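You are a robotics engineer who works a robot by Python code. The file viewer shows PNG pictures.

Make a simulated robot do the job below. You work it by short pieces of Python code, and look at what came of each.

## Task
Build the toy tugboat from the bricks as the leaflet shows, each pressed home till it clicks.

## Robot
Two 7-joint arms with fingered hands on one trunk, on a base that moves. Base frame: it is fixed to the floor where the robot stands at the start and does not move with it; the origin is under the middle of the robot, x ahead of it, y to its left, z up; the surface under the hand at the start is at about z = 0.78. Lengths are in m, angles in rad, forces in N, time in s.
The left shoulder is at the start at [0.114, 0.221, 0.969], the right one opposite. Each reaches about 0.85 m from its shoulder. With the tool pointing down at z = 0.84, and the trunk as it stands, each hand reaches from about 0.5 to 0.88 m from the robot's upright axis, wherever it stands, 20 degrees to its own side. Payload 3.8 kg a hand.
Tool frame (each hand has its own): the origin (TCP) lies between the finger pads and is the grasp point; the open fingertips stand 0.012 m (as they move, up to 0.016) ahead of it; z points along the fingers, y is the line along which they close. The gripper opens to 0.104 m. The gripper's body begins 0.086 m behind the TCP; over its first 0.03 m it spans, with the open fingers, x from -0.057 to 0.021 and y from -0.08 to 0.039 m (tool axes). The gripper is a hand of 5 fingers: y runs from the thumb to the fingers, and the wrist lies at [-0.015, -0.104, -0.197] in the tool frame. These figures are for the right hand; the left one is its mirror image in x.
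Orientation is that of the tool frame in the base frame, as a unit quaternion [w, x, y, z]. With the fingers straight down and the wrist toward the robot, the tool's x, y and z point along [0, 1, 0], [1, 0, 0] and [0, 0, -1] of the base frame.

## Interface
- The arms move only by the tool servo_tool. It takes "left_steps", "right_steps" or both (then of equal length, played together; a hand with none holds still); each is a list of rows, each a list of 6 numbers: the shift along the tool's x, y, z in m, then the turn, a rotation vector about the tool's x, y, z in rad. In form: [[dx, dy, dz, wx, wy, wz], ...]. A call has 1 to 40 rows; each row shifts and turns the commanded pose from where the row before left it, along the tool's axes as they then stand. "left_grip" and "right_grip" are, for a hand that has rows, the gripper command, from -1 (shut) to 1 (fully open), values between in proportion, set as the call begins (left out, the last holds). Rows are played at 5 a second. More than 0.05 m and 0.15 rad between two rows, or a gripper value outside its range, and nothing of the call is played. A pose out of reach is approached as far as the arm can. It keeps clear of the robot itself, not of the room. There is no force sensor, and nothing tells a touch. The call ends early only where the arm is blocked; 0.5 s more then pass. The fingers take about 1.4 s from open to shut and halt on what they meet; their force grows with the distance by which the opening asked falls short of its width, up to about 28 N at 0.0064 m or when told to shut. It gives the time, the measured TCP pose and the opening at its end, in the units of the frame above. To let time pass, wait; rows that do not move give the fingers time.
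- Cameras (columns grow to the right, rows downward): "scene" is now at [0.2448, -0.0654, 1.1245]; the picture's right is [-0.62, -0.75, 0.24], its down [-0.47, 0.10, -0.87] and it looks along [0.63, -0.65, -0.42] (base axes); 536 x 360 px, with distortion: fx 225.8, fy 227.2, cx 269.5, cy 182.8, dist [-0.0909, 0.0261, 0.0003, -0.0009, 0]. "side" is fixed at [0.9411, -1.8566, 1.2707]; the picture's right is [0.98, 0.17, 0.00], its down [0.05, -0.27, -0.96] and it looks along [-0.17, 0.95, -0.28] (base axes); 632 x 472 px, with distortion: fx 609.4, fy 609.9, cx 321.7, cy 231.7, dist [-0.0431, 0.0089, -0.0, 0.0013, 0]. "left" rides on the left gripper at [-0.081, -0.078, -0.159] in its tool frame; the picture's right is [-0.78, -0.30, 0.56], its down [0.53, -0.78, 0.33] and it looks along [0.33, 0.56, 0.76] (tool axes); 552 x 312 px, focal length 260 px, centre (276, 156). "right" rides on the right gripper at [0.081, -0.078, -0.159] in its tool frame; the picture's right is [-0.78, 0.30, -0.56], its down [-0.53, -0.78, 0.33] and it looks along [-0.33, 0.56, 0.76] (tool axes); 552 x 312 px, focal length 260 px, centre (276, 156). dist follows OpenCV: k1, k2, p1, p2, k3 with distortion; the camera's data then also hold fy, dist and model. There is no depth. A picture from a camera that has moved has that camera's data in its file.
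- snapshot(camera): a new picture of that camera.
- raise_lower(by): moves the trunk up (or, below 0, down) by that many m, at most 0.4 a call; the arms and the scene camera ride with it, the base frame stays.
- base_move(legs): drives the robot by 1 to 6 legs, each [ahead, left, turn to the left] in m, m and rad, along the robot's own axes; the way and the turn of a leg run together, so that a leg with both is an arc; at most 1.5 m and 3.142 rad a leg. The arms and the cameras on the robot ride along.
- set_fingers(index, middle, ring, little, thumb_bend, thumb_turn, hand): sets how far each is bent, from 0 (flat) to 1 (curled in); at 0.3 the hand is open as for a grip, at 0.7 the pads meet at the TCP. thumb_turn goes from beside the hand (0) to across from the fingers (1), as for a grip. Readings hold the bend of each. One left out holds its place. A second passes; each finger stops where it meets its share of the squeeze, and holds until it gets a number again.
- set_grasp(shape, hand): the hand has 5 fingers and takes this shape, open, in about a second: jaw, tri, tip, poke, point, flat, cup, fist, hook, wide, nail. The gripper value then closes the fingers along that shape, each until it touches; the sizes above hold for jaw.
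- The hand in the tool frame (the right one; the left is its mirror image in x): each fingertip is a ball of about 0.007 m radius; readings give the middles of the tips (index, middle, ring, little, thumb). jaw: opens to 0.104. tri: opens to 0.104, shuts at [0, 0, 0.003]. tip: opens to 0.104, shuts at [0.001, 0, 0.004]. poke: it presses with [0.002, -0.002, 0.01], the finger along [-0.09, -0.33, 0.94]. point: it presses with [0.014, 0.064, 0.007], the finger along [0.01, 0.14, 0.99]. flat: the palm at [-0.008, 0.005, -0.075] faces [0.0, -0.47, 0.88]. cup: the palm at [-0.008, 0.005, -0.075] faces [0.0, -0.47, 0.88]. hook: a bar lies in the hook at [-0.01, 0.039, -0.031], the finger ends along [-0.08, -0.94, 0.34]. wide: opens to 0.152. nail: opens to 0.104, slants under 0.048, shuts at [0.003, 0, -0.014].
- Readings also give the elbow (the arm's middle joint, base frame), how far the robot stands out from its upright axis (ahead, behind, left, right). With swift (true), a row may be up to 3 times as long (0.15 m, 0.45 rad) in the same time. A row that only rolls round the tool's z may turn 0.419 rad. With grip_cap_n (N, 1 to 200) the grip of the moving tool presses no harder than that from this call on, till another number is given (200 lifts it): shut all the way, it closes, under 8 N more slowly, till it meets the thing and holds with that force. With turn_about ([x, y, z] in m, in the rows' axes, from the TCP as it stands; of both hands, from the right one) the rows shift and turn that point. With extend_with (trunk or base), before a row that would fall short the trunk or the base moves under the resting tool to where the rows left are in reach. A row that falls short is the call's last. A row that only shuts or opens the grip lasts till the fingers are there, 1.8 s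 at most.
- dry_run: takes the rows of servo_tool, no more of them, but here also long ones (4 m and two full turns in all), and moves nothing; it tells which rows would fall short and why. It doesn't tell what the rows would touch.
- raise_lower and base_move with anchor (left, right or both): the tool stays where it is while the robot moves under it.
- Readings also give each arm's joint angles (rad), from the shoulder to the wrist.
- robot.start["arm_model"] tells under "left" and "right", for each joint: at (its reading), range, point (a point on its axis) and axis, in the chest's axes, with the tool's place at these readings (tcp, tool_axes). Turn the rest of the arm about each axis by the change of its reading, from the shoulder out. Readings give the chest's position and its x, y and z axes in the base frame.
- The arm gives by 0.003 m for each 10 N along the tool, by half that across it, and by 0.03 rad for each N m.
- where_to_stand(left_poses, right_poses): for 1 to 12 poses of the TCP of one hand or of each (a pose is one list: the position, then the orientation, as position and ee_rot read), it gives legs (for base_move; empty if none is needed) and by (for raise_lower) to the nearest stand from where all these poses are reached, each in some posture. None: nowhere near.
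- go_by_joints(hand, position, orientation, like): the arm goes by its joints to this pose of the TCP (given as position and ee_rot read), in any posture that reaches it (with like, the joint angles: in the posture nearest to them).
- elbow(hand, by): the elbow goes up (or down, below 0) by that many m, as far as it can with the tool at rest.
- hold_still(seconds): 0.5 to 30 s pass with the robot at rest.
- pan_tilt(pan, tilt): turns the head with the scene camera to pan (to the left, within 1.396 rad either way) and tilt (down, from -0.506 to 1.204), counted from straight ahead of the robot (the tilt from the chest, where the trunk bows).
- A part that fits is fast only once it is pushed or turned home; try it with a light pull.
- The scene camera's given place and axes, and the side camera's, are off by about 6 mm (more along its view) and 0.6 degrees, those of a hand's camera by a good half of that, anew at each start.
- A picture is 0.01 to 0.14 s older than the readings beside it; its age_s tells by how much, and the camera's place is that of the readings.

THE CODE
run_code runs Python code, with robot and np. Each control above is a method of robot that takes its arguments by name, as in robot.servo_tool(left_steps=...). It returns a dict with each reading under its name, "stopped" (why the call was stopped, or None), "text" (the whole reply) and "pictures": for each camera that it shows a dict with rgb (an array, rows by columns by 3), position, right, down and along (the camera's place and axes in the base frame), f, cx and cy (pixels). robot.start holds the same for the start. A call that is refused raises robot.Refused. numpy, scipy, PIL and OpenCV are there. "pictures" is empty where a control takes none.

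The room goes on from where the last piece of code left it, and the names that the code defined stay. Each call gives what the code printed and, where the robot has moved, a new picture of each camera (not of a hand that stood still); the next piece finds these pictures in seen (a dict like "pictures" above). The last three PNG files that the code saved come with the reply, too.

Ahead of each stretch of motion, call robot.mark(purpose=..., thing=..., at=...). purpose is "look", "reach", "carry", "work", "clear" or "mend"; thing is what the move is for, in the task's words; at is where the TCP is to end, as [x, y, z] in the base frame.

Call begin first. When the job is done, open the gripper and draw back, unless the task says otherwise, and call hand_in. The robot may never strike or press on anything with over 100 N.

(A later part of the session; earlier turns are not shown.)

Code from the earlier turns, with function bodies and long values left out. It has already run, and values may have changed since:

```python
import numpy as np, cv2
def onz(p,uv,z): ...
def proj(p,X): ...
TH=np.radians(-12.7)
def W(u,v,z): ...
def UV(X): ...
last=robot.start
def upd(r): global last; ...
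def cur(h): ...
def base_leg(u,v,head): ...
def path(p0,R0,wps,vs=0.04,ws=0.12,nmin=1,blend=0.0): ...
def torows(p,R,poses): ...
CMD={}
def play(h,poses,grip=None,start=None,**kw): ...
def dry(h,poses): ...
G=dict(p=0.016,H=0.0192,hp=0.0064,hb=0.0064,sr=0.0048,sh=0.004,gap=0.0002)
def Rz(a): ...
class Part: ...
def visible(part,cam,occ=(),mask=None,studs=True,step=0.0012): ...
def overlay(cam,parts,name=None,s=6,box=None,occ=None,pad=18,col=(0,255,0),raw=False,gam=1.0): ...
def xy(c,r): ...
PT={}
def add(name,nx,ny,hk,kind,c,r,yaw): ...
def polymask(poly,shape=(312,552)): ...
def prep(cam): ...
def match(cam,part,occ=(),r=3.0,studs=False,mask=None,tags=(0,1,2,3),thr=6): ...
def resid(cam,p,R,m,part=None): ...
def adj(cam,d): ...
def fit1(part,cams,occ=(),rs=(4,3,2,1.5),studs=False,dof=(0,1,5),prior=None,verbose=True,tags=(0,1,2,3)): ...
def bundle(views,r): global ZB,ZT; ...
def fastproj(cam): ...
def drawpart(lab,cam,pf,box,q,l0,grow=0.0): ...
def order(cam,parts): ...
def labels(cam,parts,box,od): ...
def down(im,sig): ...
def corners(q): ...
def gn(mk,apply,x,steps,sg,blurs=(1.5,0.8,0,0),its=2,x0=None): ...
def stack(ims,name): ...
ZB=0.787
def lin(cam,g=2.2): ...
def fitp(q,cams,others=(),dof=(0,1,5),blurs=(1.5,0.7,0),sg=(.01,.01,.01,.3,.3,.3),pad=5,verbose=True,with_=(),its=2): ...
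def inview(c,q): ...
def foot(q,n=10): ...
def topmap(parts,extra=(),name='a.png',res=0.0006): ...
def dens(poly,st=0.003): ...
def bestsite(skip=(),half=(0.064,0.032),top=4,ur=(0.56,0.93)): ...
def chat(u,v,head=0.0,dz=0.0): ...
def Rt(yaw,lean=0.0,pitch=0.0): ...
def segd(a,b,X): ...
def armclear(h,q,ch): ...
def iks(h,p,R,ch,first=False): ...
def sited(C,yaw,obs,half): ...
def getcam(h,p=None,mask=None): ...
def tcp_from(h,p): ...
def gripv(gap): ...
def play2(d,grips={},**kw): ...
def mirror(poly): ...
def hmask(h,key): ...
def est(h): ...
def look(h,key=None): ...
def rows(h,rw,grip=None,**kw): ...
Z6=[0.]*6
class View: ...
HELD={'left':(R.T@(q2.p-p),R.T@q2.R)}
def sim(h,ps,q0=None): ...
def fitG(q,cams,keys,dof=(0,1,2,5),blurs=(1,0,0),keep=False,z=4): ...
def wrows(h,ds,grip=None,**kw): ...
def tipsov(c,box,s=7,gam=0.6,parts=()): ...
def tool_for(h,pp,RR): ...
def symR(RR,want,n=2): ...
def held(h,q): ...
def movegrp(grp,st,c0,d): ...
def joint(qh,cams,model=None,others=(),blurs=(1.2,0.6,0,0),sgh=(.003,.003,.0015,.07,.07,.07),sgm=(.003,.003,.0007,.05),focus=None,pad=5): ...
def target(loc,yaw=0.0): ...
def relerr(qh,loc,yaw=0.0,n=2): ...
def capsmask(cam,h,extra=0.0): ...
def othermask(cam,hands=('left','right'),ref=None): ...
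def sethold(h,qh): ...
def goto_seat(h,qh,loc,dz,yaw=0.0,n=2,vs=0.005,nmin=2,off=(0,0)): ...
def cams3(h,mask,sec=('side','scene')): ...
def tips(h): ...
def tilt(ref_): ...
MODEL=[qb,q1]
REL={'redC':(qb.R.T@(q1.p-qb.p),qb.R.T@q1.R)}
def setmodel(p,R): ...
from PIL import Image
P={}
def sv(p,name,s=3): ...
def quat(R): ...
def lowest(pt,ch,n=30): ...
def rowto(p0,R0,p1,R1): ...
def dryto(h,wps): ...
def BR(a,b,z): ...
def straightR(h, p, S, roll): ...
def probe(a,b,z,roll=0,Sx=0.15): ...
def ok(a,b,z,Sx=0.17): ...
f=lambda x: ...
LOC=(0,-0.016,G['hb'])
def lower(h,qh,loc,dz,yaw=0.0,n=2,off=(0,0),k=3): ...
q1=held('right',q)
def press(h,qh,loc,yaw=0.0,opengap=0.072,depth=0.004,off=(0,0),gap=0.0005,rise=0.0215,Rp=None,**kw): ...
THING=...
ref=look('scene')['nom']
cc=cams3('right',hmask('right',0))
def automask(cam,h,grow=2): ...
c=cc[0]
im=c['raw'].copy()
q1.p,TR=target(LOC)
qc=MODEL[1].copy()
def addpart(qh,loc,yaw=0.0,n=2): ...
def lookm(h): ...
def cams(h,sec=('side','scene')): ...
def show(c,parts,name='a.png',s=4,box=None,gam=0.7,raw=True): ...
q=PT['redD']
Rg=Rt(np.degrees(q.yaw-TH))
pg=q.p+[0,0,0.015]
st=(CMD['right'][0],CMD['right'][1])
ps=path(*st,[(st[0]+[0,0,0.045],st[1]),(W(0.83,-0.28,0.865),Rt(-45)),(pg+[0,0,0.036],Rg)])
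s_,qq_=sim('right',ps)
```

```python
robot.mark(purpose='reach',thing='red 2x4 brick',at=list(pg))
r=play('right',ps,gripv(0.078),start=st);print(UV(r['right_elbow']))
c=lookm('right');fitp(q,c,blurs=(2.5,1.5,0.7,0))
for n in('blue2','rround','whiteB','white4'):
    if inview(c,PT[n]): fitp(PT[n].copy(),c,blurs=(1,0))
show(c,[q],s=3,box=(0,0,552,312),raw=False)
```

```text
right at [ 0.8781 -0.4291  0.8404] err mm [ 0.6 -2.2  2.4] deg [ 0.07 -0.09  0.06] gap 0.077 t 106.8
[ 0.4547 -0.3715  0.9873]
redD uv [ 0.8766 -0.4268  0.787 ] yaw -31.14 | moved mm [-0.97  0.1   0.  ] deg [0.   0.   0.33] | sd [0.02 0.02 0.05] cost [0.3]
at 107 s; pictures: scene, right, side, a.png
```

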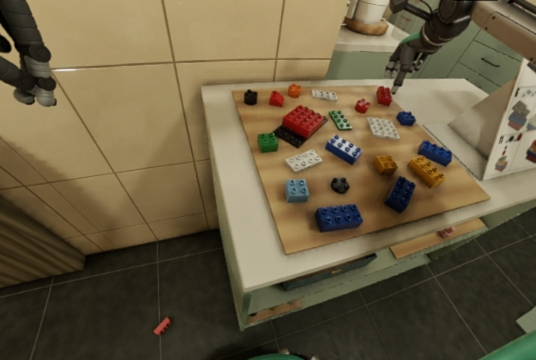

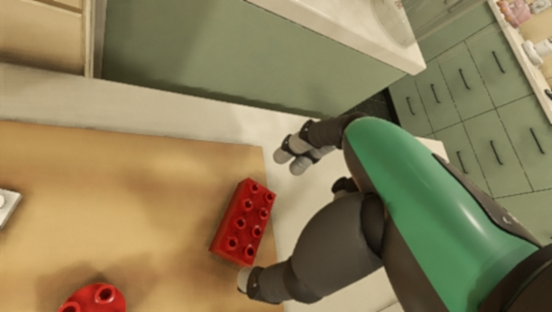

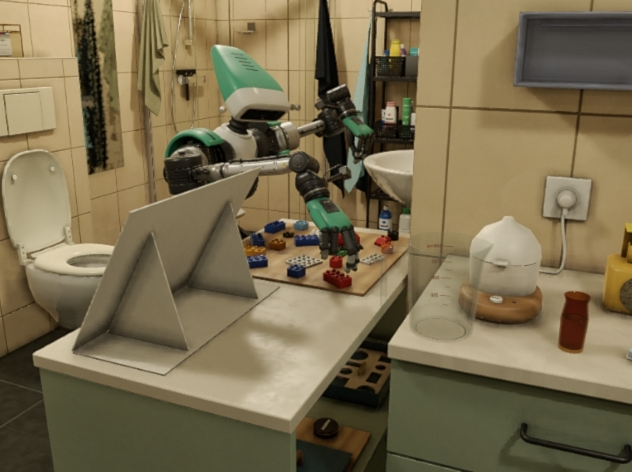

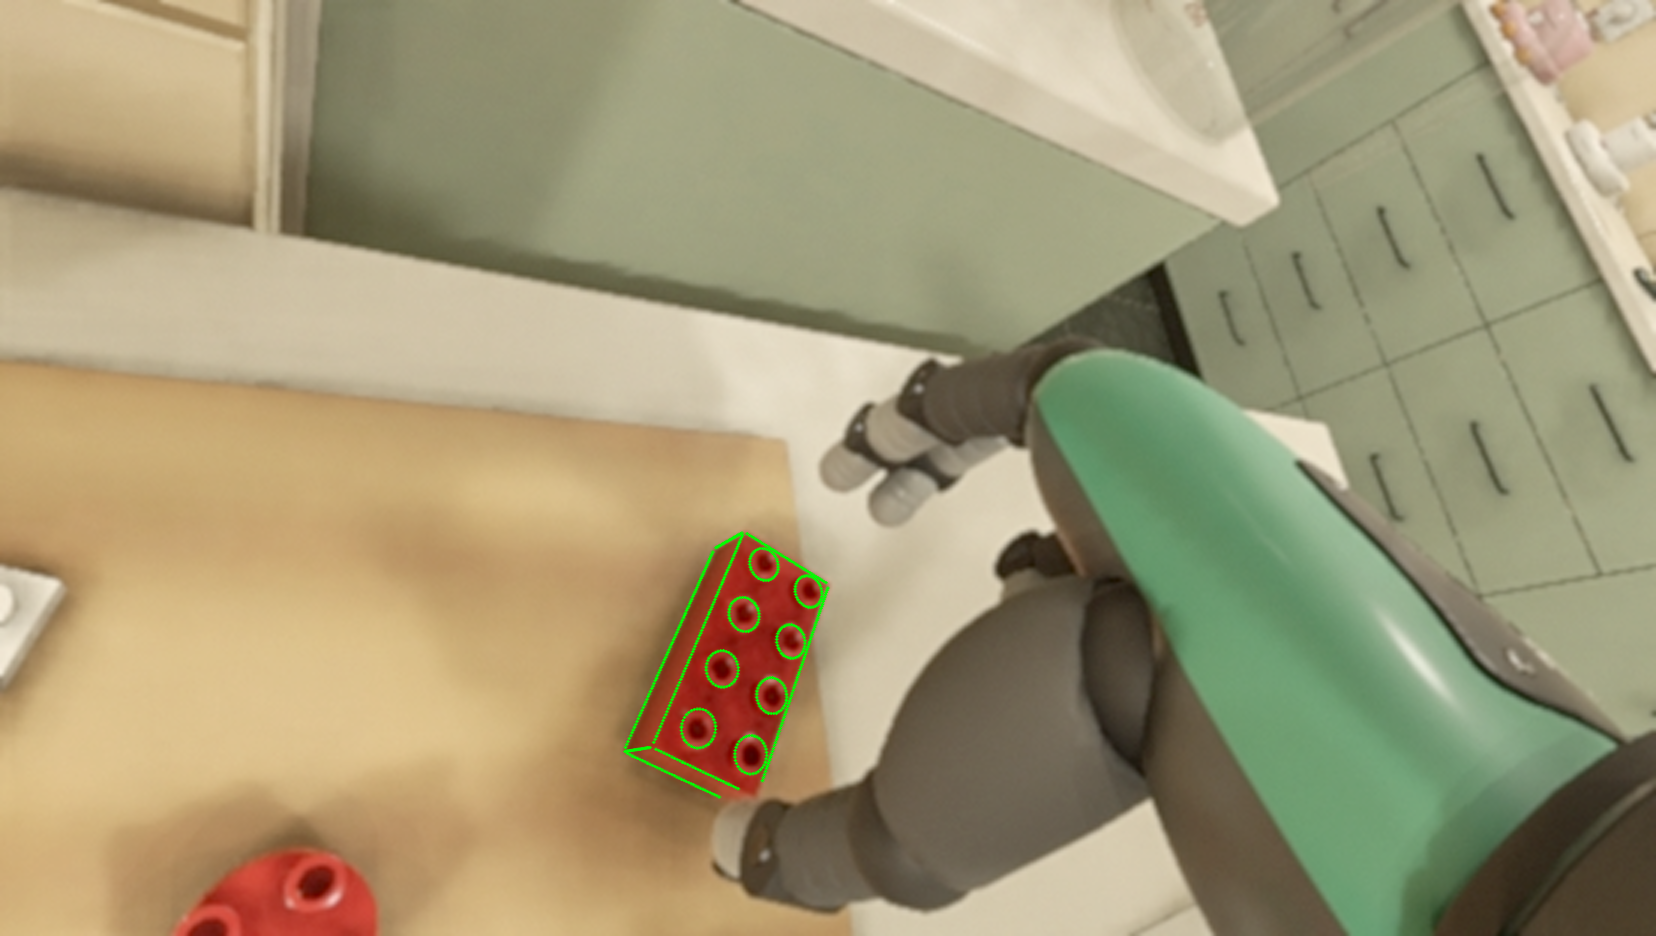

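```python
def grab(h,q,Rg,hgt,gap,others=(),zs=None,off=(0,0),**kw):
    pg=q.p+[0,0,hgt]+Rg@[off[0],off[1],0];st=est(h)
    r=play(h,path(*st,[(np.r_[pg[:2],pg[2]+0.45*(st[0][2]-pg[2])],Rg),(pg,Rg)],vs=0.012,nmin=4),start=st)
    c=lookm(h);fitp(q,c,others,blurs=(1,0));p,R=est(h);print('in tool',np.round(R.T@(q.p-p)*1e3,1),'elbow',UV(r[h+'_elbow']))
    d=R.T@(q.p+[0,0,hgt]+Rg@[off[0],off[1],0]-p)
    rows(h,[list(d)+[0,0,0],Z6],gripv(gap),**kw);print(tips(h))
    c=lookm(h);q1=q.copy();fitp(q1,c,others,dof=(0,1,3,4,5),blurs=(1,0));sethold(h,q1);print('held',np.round(HELD[h][0]*1e3,1))
    return q1,c
Rg=Rt(np.degrees(q.yaw-TH))
q1,c=grab('right',q,Rg,0.015,0.055)
show(c,[q1])
```

```text
right at [ 0.8774 -0.4265  0.8033] err mm [0.9 0.3 1.3] deg [-0.09 -0.07  0.25] gap 0.077 t 108.1
redD uv [ 0.8759 -0.4262  0.787 ] yaw -31.08 | moved mm [-0.62  0.65  0.  ] deg [0.   0.   0.06] | sd [0.02 0.02 0.04] cost [0.3]
in tool [-0.9 -0.7 14.7] elbow [ 0.4511 -0.3782  0.9753]
right at [ 0.877  -0.4266  0.805 ] gap 0.0592 t 109.0
[[7.5, 38.6, 3.2], [-9.2, 36.8, 4.2], [-0.1, -36.0, 3.1]]
redD uv [ 0.8763 -0.4274  0.787 ] yaw -30.91 | moved mm [ 0.35 -1.25  0.  ] deg [-1.09 -0.11  0.16] | sd [0.06 0.05 0.12 0.14 0.08] cost [0.23]
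held [-0.6  0.5 17.7]
at 109 s; pictures: scene, right, side, a.png
```

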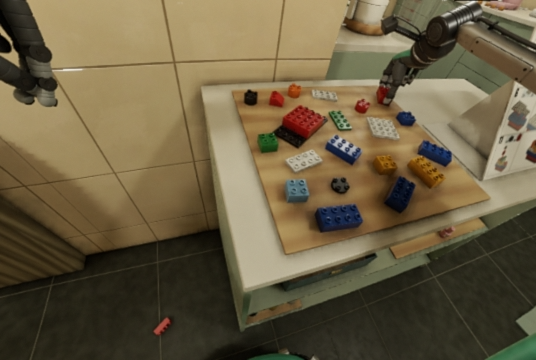

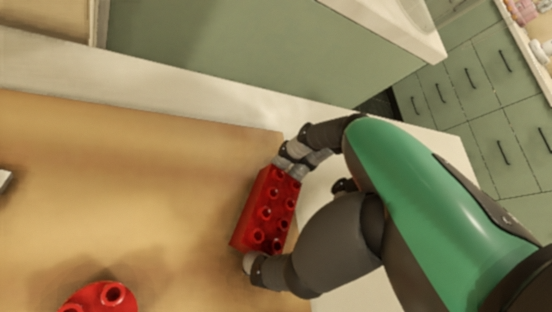

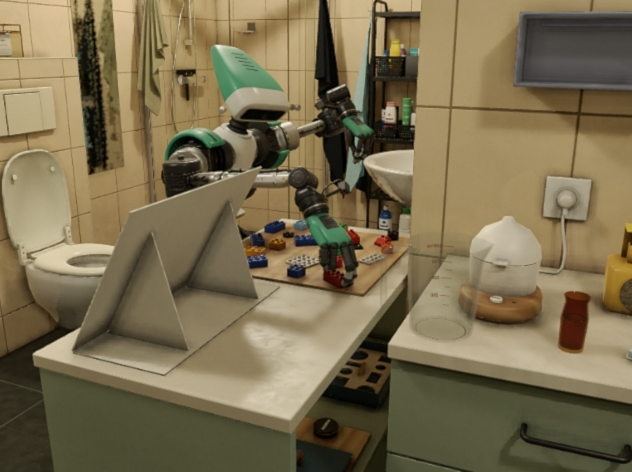

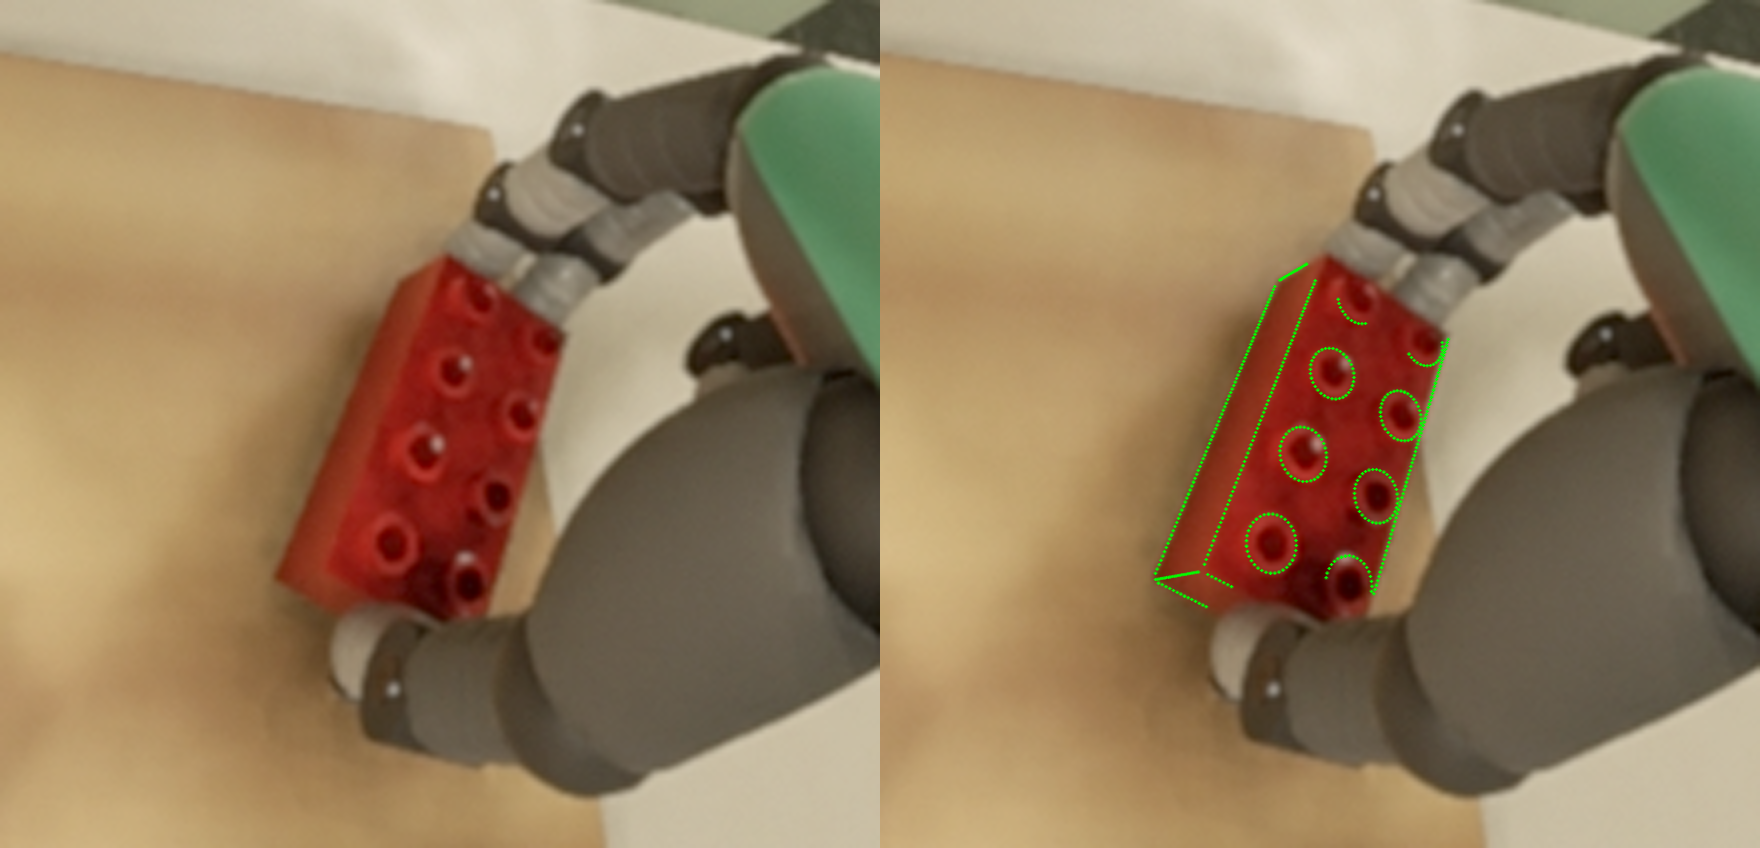

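```python
def carry(h,q1,loc,yaw,handyaw,via,off=(0,0),n=2,dz=0.008,lift=0.03,vs=0.035,ws=0.11,pre=0.014,go=True):
    tp,TR=target(loc,yaw);st=est(h)
    TR=symR(TR,Rt(handyaw)@HELD[h][1],n);o=MODEL[0].R@[off[0],off[1],0]
    ph,Rh=tool_for(h,tp+[0,0,dz]+o,TR)
    pm,Rm=tool_for(h,tp+[0,0,dz+pre]+o*2.5,TR)
    ps=path(*st,[(st[0]+[0,0,lift],st[1])]+via+[(pm,Rm)],vs=vs,ws=ws)
    ps=ps+[(pm+(ph-pm)*f,Rh) for f in (0.45,0.85,1.0)]
    s_,_=sim(h,ps);print('rows',len(ps),'ikerr',s_[:,0].max().round(4),'clear',s_[:,1:3].min(0).round(3),'elbow',s_[-1,3:].round(3),'minz',s_[:,5].min().round(3))
    if not go: return ps
    robot.mark(purpose='carry',thing=THING[q1.name],at=[float(a) for a in ph-[0,0,dz-0.003]])
    r=play(h,ps,start=st);print(tips(h),'elbow',UV(r[h+'_elbow']))
def measure(h,q,loc,yaw=0.0,n=2,sg=.003,**kw):
    cc=cams(h,**kw);q1=held(h,q);joint(q1,cc,sgh=(.003,.003,sg,.07,.07,.07));relerr(q1,loc,yaw,n);sethold(h,q1);print('held',np.round(HELD[h][0]*1e3,1));return q1,cc
LOC=(-0.048,0,G['hb']);YAW=np.pi/2
carry('right',q1,LOC,YAW,33,[(W(0.85,-0.30,0.845),Rt(5))],off=(-0.004,0))
q1,cc=measure('right',q,LOC,YAW);show(cc[0],MODEL+[q1])
```

```text
rows 16 ikerr 0.0001 clear [0.061 0.061] elbow [ 0.44  -0.382  0.975] minz 0.975
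right at [ 0.8152 -0.1821  0.817 ] err mm [-0.7 -0.6 -2.1] deg [-0.34 -0.06  0.12] gap 0.0552 t 112.8
[[8.6, 35.8, 4.2], [-7.8, 34.9, 4.5], [0.5, -34.0, 2.5]] elbow [ 0.4401 -0.38    0.9727]
model [ 0.7876 -0.1378  0.7885] 124.99 moved [-0.11  0.42  1.51] 1.63 | held moved [-0.14  0.97  1.27] [-0.35  0.11 -0.91] sd [0.1  0.08 0.14] [0.21 0.15 0.1 ] cams [ 0.2  0.9 -1.  -4.2] [0.74, 0.57, 0.36]
redD vs seat (model axes) mm [-5.02  3.74  4.64] deg [ 0.58  0.48 -2.59]
held [ 0.3  0.8 16.4]
at 113 s; pictures: scene, right, side, a.png
```

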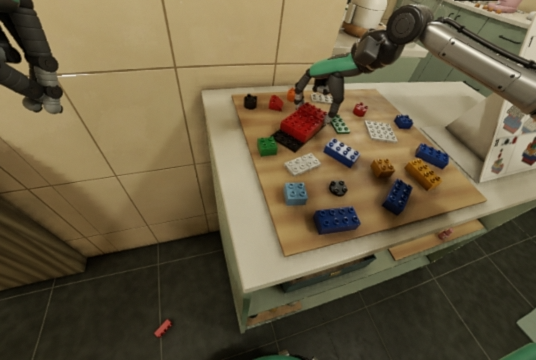

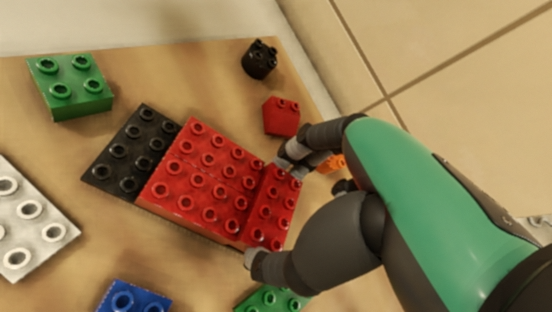

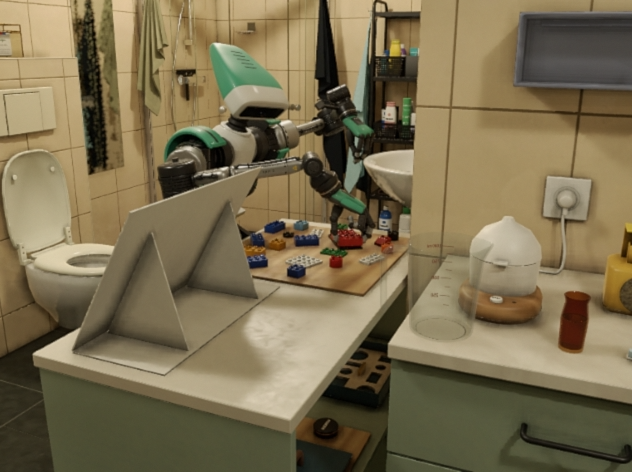

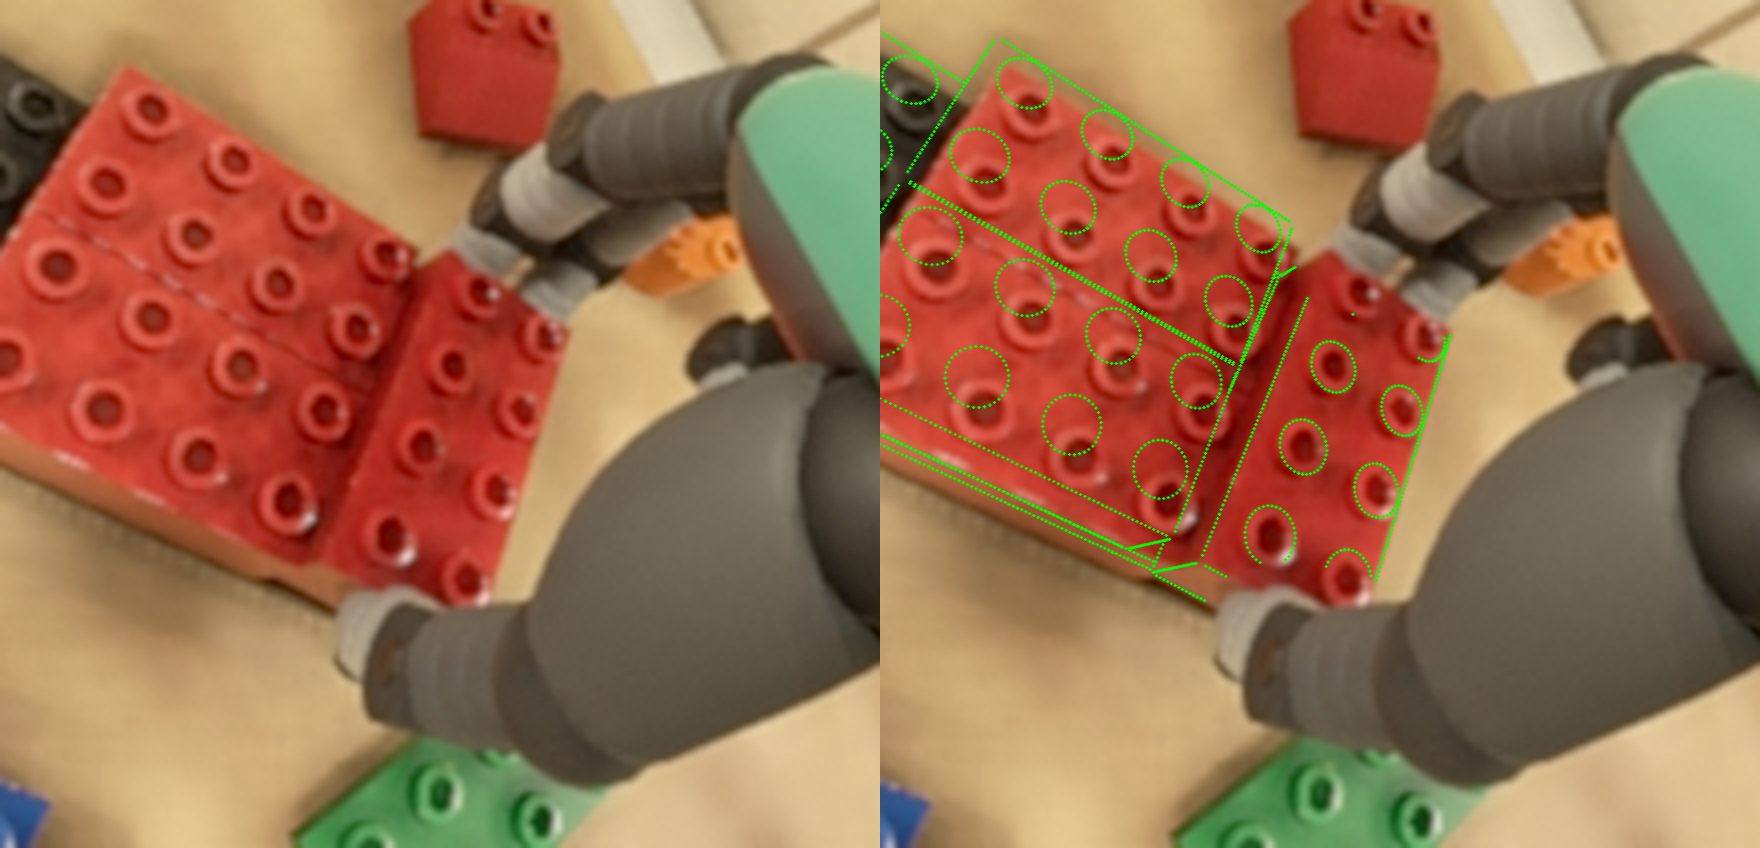

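```python
def fitmodel(c,others=(),blurs=(4,3,2,1,0)):
    b=MODEL[0];setmodel(np.r_[b.p[:2],ZB],Rz(b.yaw))
    return fitp(b,c,others,with_=MODEL[1:],blurs=blurs)
fitmodel(cc[0],[q1])
q1,cc=measure('right',q,LOC,YAW);show(cc[0],MODEL+[q1],s=3,box=(60,80,380,312))
```

```text
base uv [ 0.7869 -0.1423  0.787 ] yaw 124.89 | moved mm [-0.7  -4.53  0.  ] deg [ 0.    0.   -0.11] | sd [0.01 0.01 0.02] cost [0.43]
model [ 0.7863 -0.1426  0.7886] 124.83 moved [-0.56 -0.32  1.57] -0.06 | held moved [-0.57  0.24  0.84] [0.5  0.25 0.03] sd [0.05 0.05 0.08] [0.15 0.09 0.07] cams [-0.4 -0.7 -1.8  6. ] [0.3, 0.51, 0.29]
redD vs seat (model axes) mm [-1.15  0.1   5.41] deg [ 0.51 -0.07 -2.39]
held [ 0.9  0.5 15.6]
at 113 s; pictures: a.png
```

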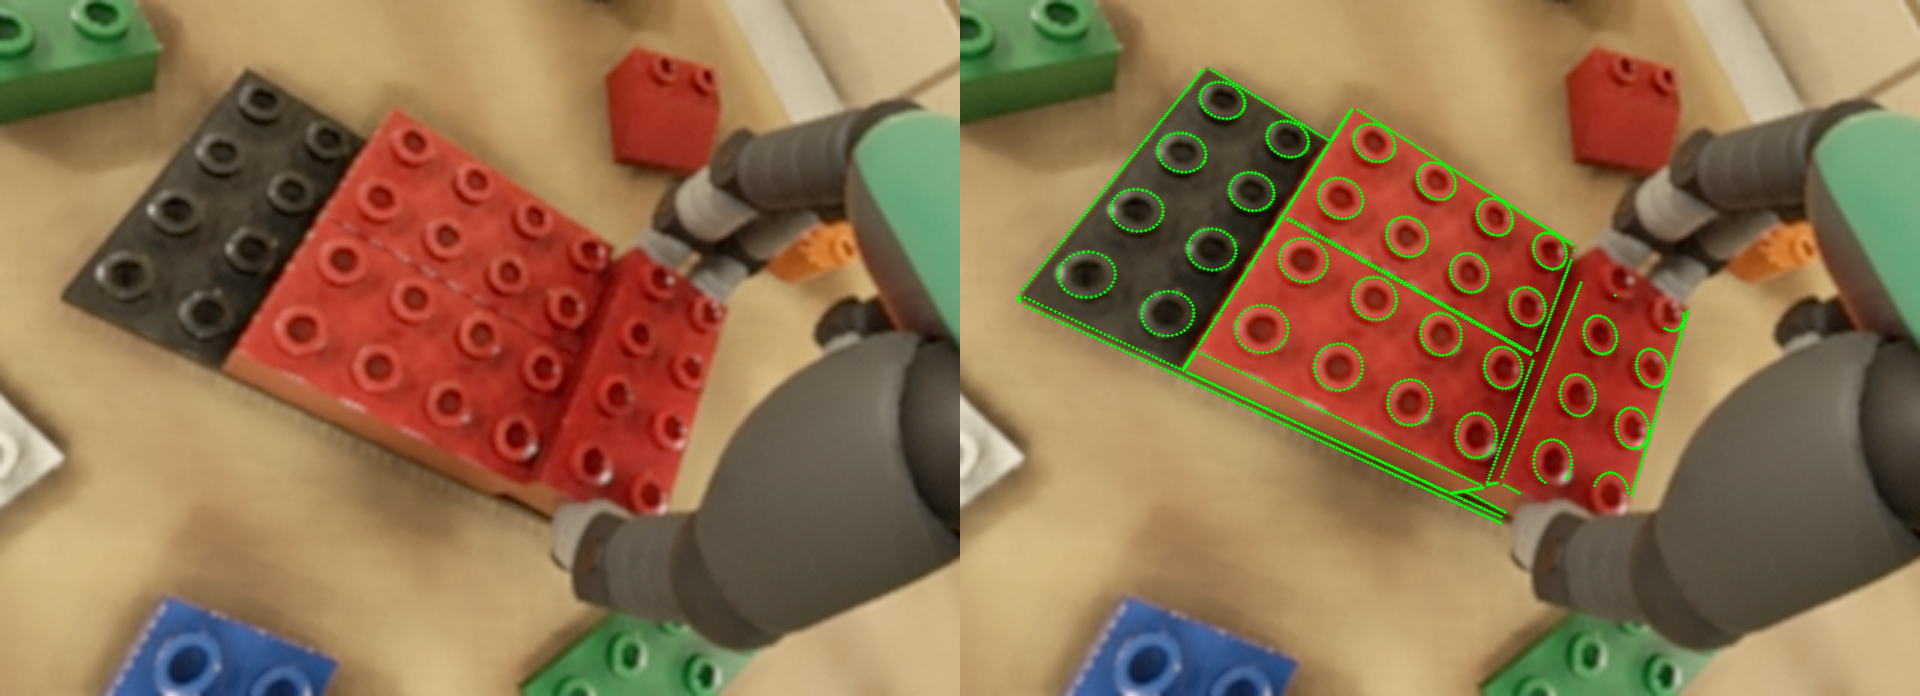

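```python
def lower(h,qh,loc,dz,yaw=0.0,n=2,off=(0,0),up_=0.0):
    """first sideways and turn, then down, in one call"""
    tp,TR=target(loc,yaw);TR=symR(TR,qh.R,n);st=est(h);pt,Rt_=tool_for(h,tp+[0,0,dz]+MODEL[0].R@[off[0],off[1],0],TR)
    z0=st[0][2]+up_
    ps=[(np.r_[pt[:2],z0+(pt[2]-z0)*f],Rt_) for f in [0,0.05,0.55,1]]
    global MSAVE;MSAVE=(MODEL[0].p.copy(),MODEL[0].R.copy())
    return play(h,ps,start=st)
lower('right',q1,LOC,0.0025,YAW,off=(-0.0001,0),up_=0.0007);print(tips('right'))
q1,cc=measure('right',q,LOC,YAW);show(cc[0],MODEL+[q1])
```

```text
right at [ 0.8156 -0.1802  0.8155] err mm [1.4 3.  2.4] deg [ 0.38 -0.16  0.18] gap 0.0545 t 114.1
[[8.2, 36.4, 4.0], [-7.9, 35.8, 4.5], [0.6, -33.4, 3.2]]
model [ 0.7869 -0.1403  0.788 ] 125.96 moved [ 0.53  2.29 -0.6 ] 1.13 | held moved [ 0.62  0.37 -1.14] [-0.17 -0.04  1.08] sd [0.06 0.05 0.09] [0.13 0.09 0.07] cams [-0.5 -0.2 -2.8  2.6] [0.3, 0.57, 0.29]
redD vs seat (model axes) mm [-0.2  -0.07  3.26] deg [-0.17 -0.08  0.13]
held [ 0.8  1.2 16.8]
at 114 s; pictures: scene, side, a.png
```

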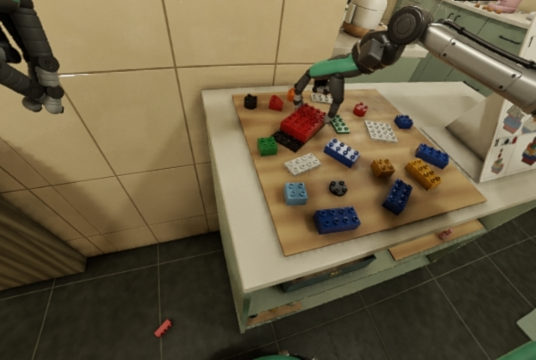

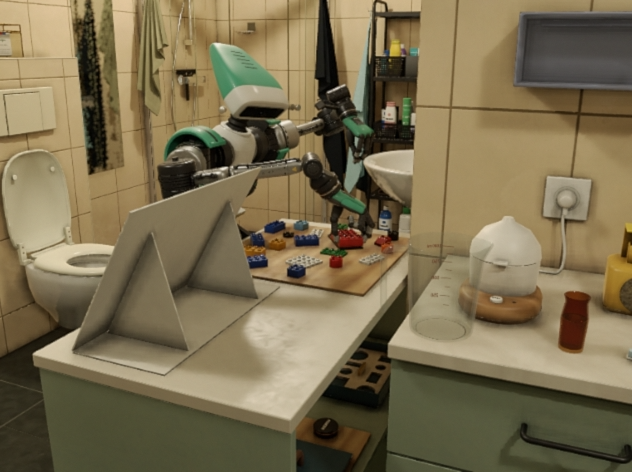

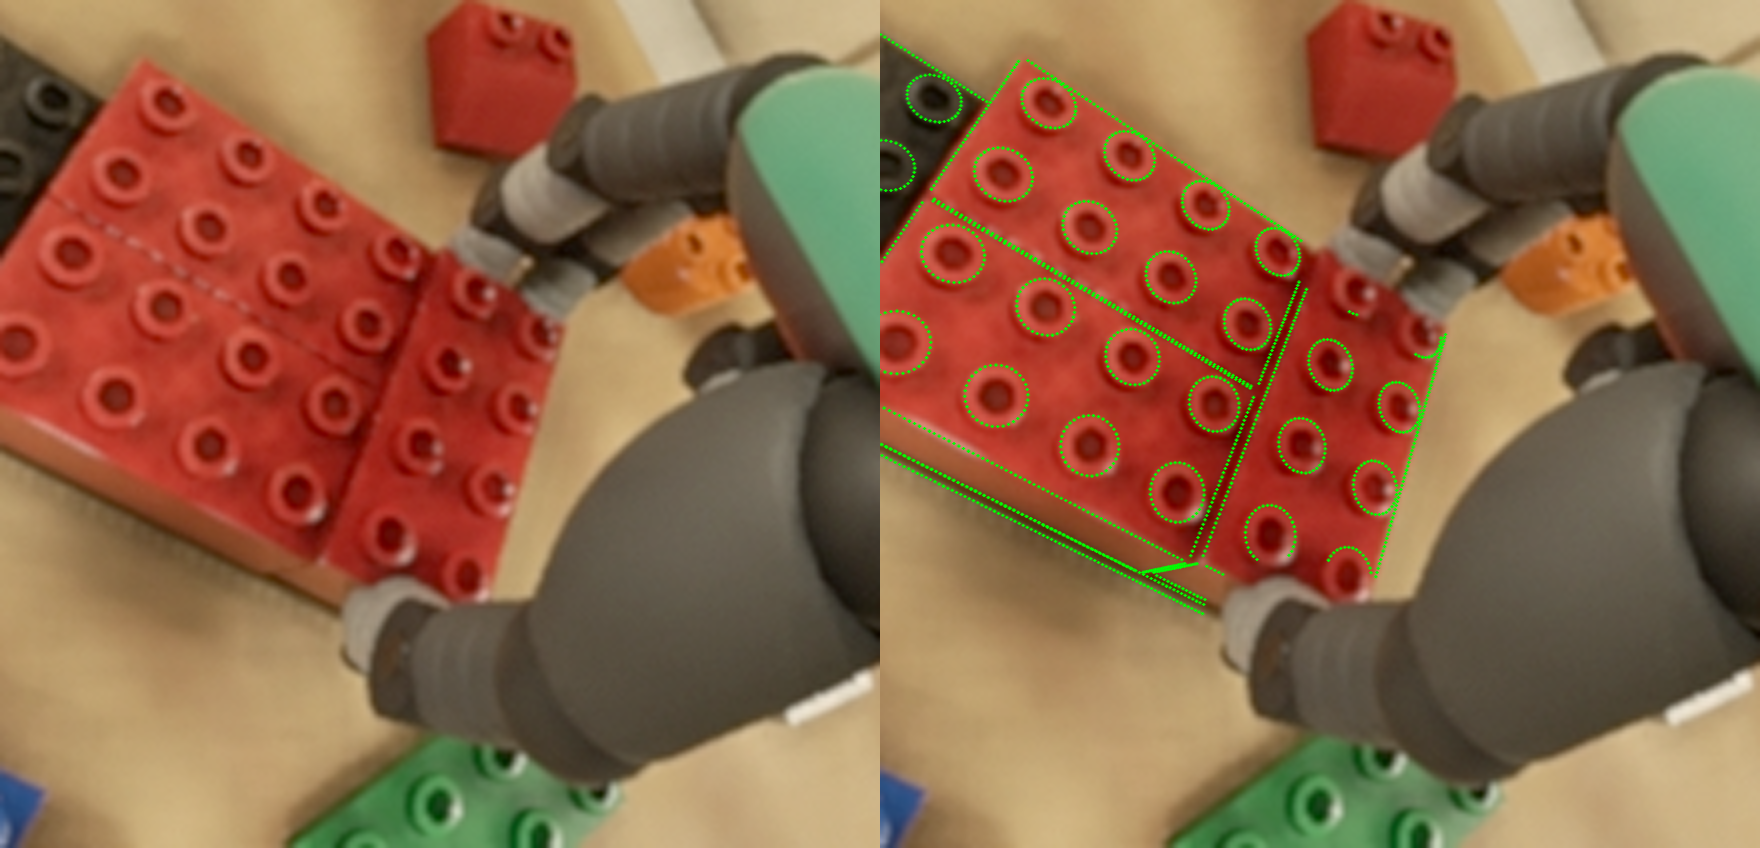

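```python
def press(h,qh,loc,yaw=0.0,opengap=0.070,depth=0.004,off=(0,0),gap=0.034,rise=0.025,Rp=None,start=None,**kw):
    tp,TR=target(loc,yaw);top=ZB+loc[2]+qh.h
    st=est(h) if start is None else start;Rp=st[1] if Rp is None else Rp
    pc=np.r_[(tp+MODEL[0].R@[off[0],off[1],0])[:2],top+rise]
    robot.mark(purpose='work',thing=THING.get(qh.name,qh.name),at=[float(pc[0]),float(pc[1]),float(top+0.012)])
    dz=pc[2]-st[0][2]
    play(h,[(st[0],st[1]),(st[0]+[0,0,0.15*dz],st[1]),(st[0]+[0,0,0.7*dz],st[1]),(pc,Rp)],gripv(opengap),start=st,**kw)
    st=est(h);zt=top-depth
    nw=int(np.ceil(abs(opengap-gap)/0.104*1.4/0.2))
    zs=[top+rise]*max(1,nw-1)+list(np.linspace(top+rise,zt,7)[1:])+[zt]
    play(h,[(np.r_[pc[:2],z],Rp) for z in zs],gripv(gap),start=st)
    print('pressed: TCP over seated top %.1f mm, lag %.1f'%((est(h)[0][2]-top)*1e3,(est(h)[0][2]-zt)*1e3),tips(h))
def seated(h,qh,loc,yaw=0.0,n=2,**kw):
    keep=(MODEL[0].p.copy(),MODEL[0].R.copy());cc=cams(h,**kw)
    qq=qh.copy();tp,TR=target(loc,yaw);qq.p=tp+[0,0,0.001];qq.R=symR(TR,qh.R,n)
    fitp(MODEL[0],cc[0],with_=MODEL[1:]+[qq],blurs=(2.5,1.2),verbose=False)
    joint(qq,cc,sgh=(.002,.002,.004,.07,.07,.03));relerr(qq,loc,yaw,n);show(cc[0],MODEL+[qq]);setmodel(*keep);return cc
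press('right',q1,LOC,YAW)
cc=seated('right',q1,LOC,YAW)
```

```text
right at [ 0.8148 -0.1795  0.8354] err mm [-0.3 -0.3 -2.2] deg [0.02 0.15 0.01] gap 0.0703 t 116.2
right at [ 0.818  -0.176   0.8237] err mm [ 3.   3.2 15.1] deg [ 0.5 -1.5 -0. ] gap 0.0368 t 118.4
pressed: TCP over seated top 9.9 mm, lag 13.9 [[9.5, 25.3, 3.9], [-9.2, 25.5, 4.1], [-0.3, -24.3, 2.7]]
model [ 0.7858 -0.1434  0.7878] 125.65 moved [-0.62 -0.36 -0.15] -0.37 | held moved [-0.51 -0.65 -1.56] [ 0.22 -0.45 -0.34] sd [0.06 0.06 0.1 ] [0.18 0.1  0.07] cams [-1.  -0.4 -2.2  5.3] [0.36, 0.61, 0.31]
redD vs seat (model axes) mm [-0.32 -0.31 -0.42] deg [-0.49  0.08  0.03]
at 118 s; pictures: scene, right, side, a.png
```

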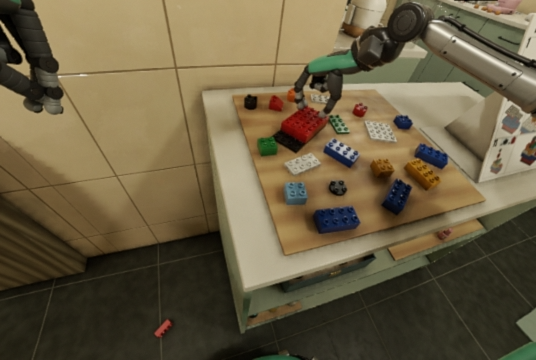

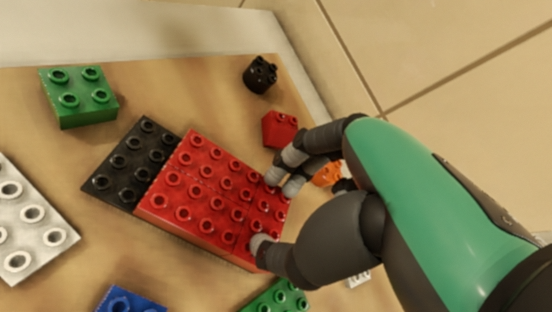

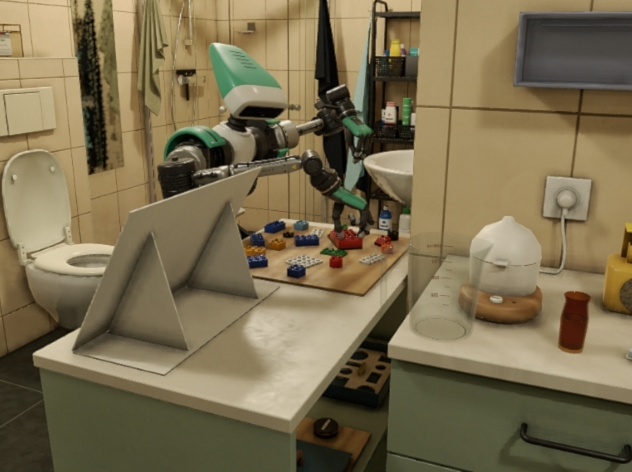

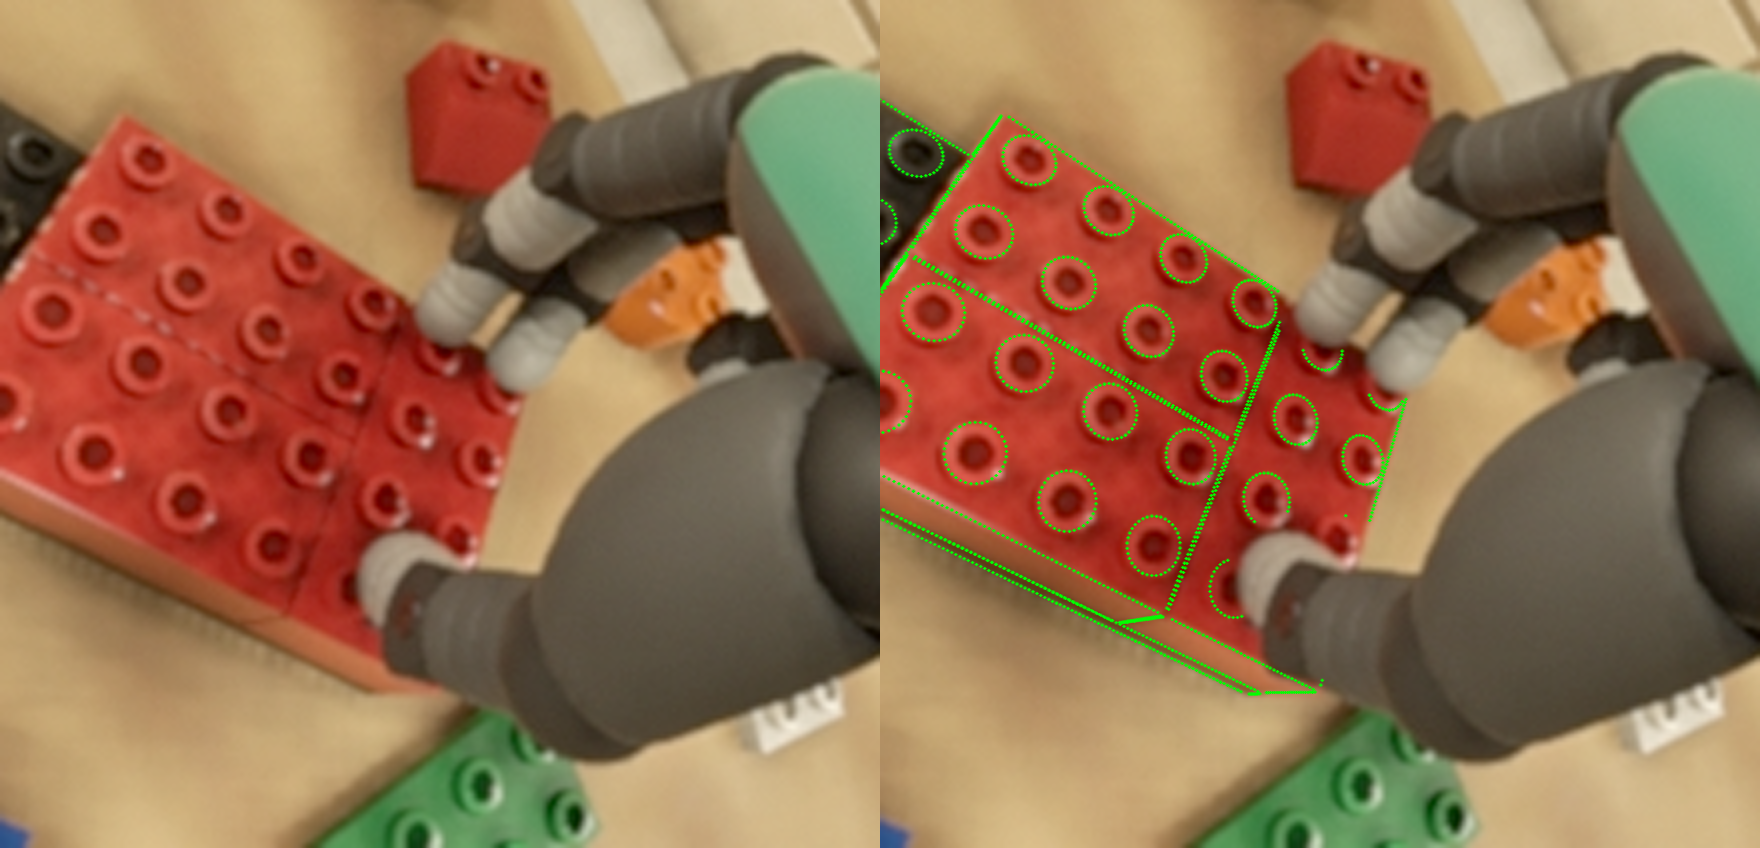

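```python
addpart(q1,LOC,YAW)
st=CMD['right'];pe=W(0.60,-0.16,1.0)
ps=path(*st,[(st[0]+[0,0,0.05],st[1]),(W(0.72,-0.17,0.96),Rt(30)),(pe,Rt(35,0,-15))],vs=0.04);s_,_=sim('right',ps);print(np.round(s_[-3:],3));dry('right',ps)
for nm,px in dict(cab_wall=(258,775),cab_fl=(255,812),cab_l=(0,868),tab_front=(728,997),tab_back=(660,690),basefront=(850,1065)).items():
    print(nm,UV(onz(P['scene'],(px[0]/3,px[1]/3),0.0)).round(3))
```

```text
[[ 0.     0.265  0.287  0.313 -0.413  0.988]
 [ 0.     0.278  0.303  0.28  -0.413  0.978]
 [ 0.     0.284  0.307  0.264 -0.411  0.971]]
every row is in reach
right fingertips at the last pose, as now bent (base frame): [[0.573, -0.272, 0.992], [0.579, -0.288, 0.992], [0.544, -0.32, 1.042], [0.546, -0.332, 1.048], [0.531, -0.299, 0.981]]
cab_wall [[0.988 0.688 0.   ]]
cab_fl [[0.928 0.682 0.   ]]
cab_l [[0.925 0.997 0.   ]]
tab_front [[0.52  0.038 0.   ]]
tab_back [[1.002 0.053 0.   ]]
basefront [[ 0.399 -0.1    0.   ]]
at 118 s; pictures: scene, side
```

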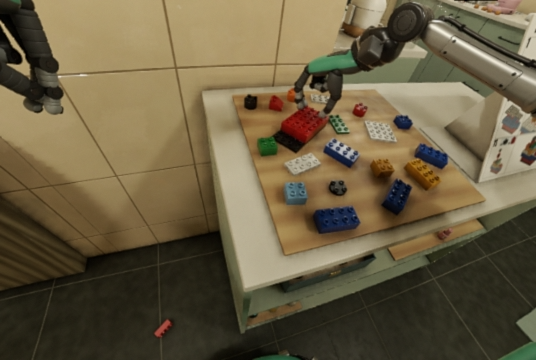

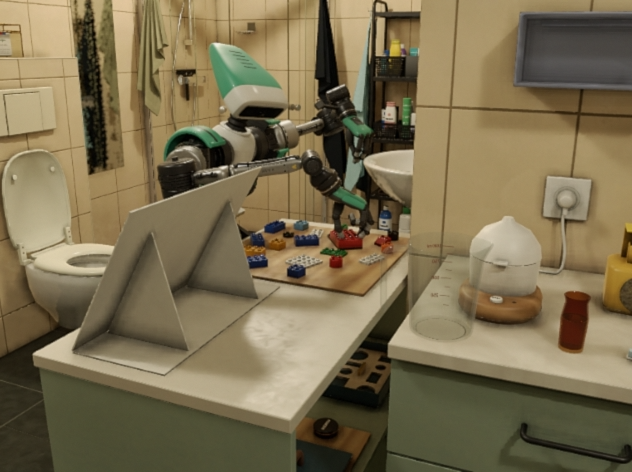

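```python
pe=W(0.66,-0.15,0.99)
ps=path(*st,[(st[0]+[0,0,0.05],st[1]),(W(0.75,-0.17,0.94),Rt(25)),(pe,Rt(15,0,-15))],vs=0.04)
robot.mark(purpose='clear',thing='red 2x4 brick',at=list(pe))
r=play('right',ps,start=st);print(UV(r['right_elbow']))
c=look('scene');c['mask']=othermask(c,ref=MODEL[0].p)
robot.mark(purpose='look',thing='fallen red 2x4 brick',at=list(cur('left')[0]))
r=upd(robot.pan_tilt(pan=0.75,tilt=0.8))
cS=look('scene');sv(dict(rgb=cS['raw']),'a.png',3)
print(UV(onz(P['side'],(60,258),0.42)),UV(onz(P['side'],(106,250),0.42)),UV(onz(P['side'],(10,355),0.0)))
```

```text
right at [ 0.6628 -0.1496  0.9921] err mm [2.8 0.4 2.1] deg [-0.2  -0.08 -0.04] gap 0.0327 t 120.6
[ 0.3256 -0.4121  0.991 ]
[[-0.7029  0.2741  0.42  ]] [[-0.5942  0.4437  0.42  ]] [[-0.8813  0.0881  0.    ]]
at 122 s; pictures: scene, right, side, a.png
```

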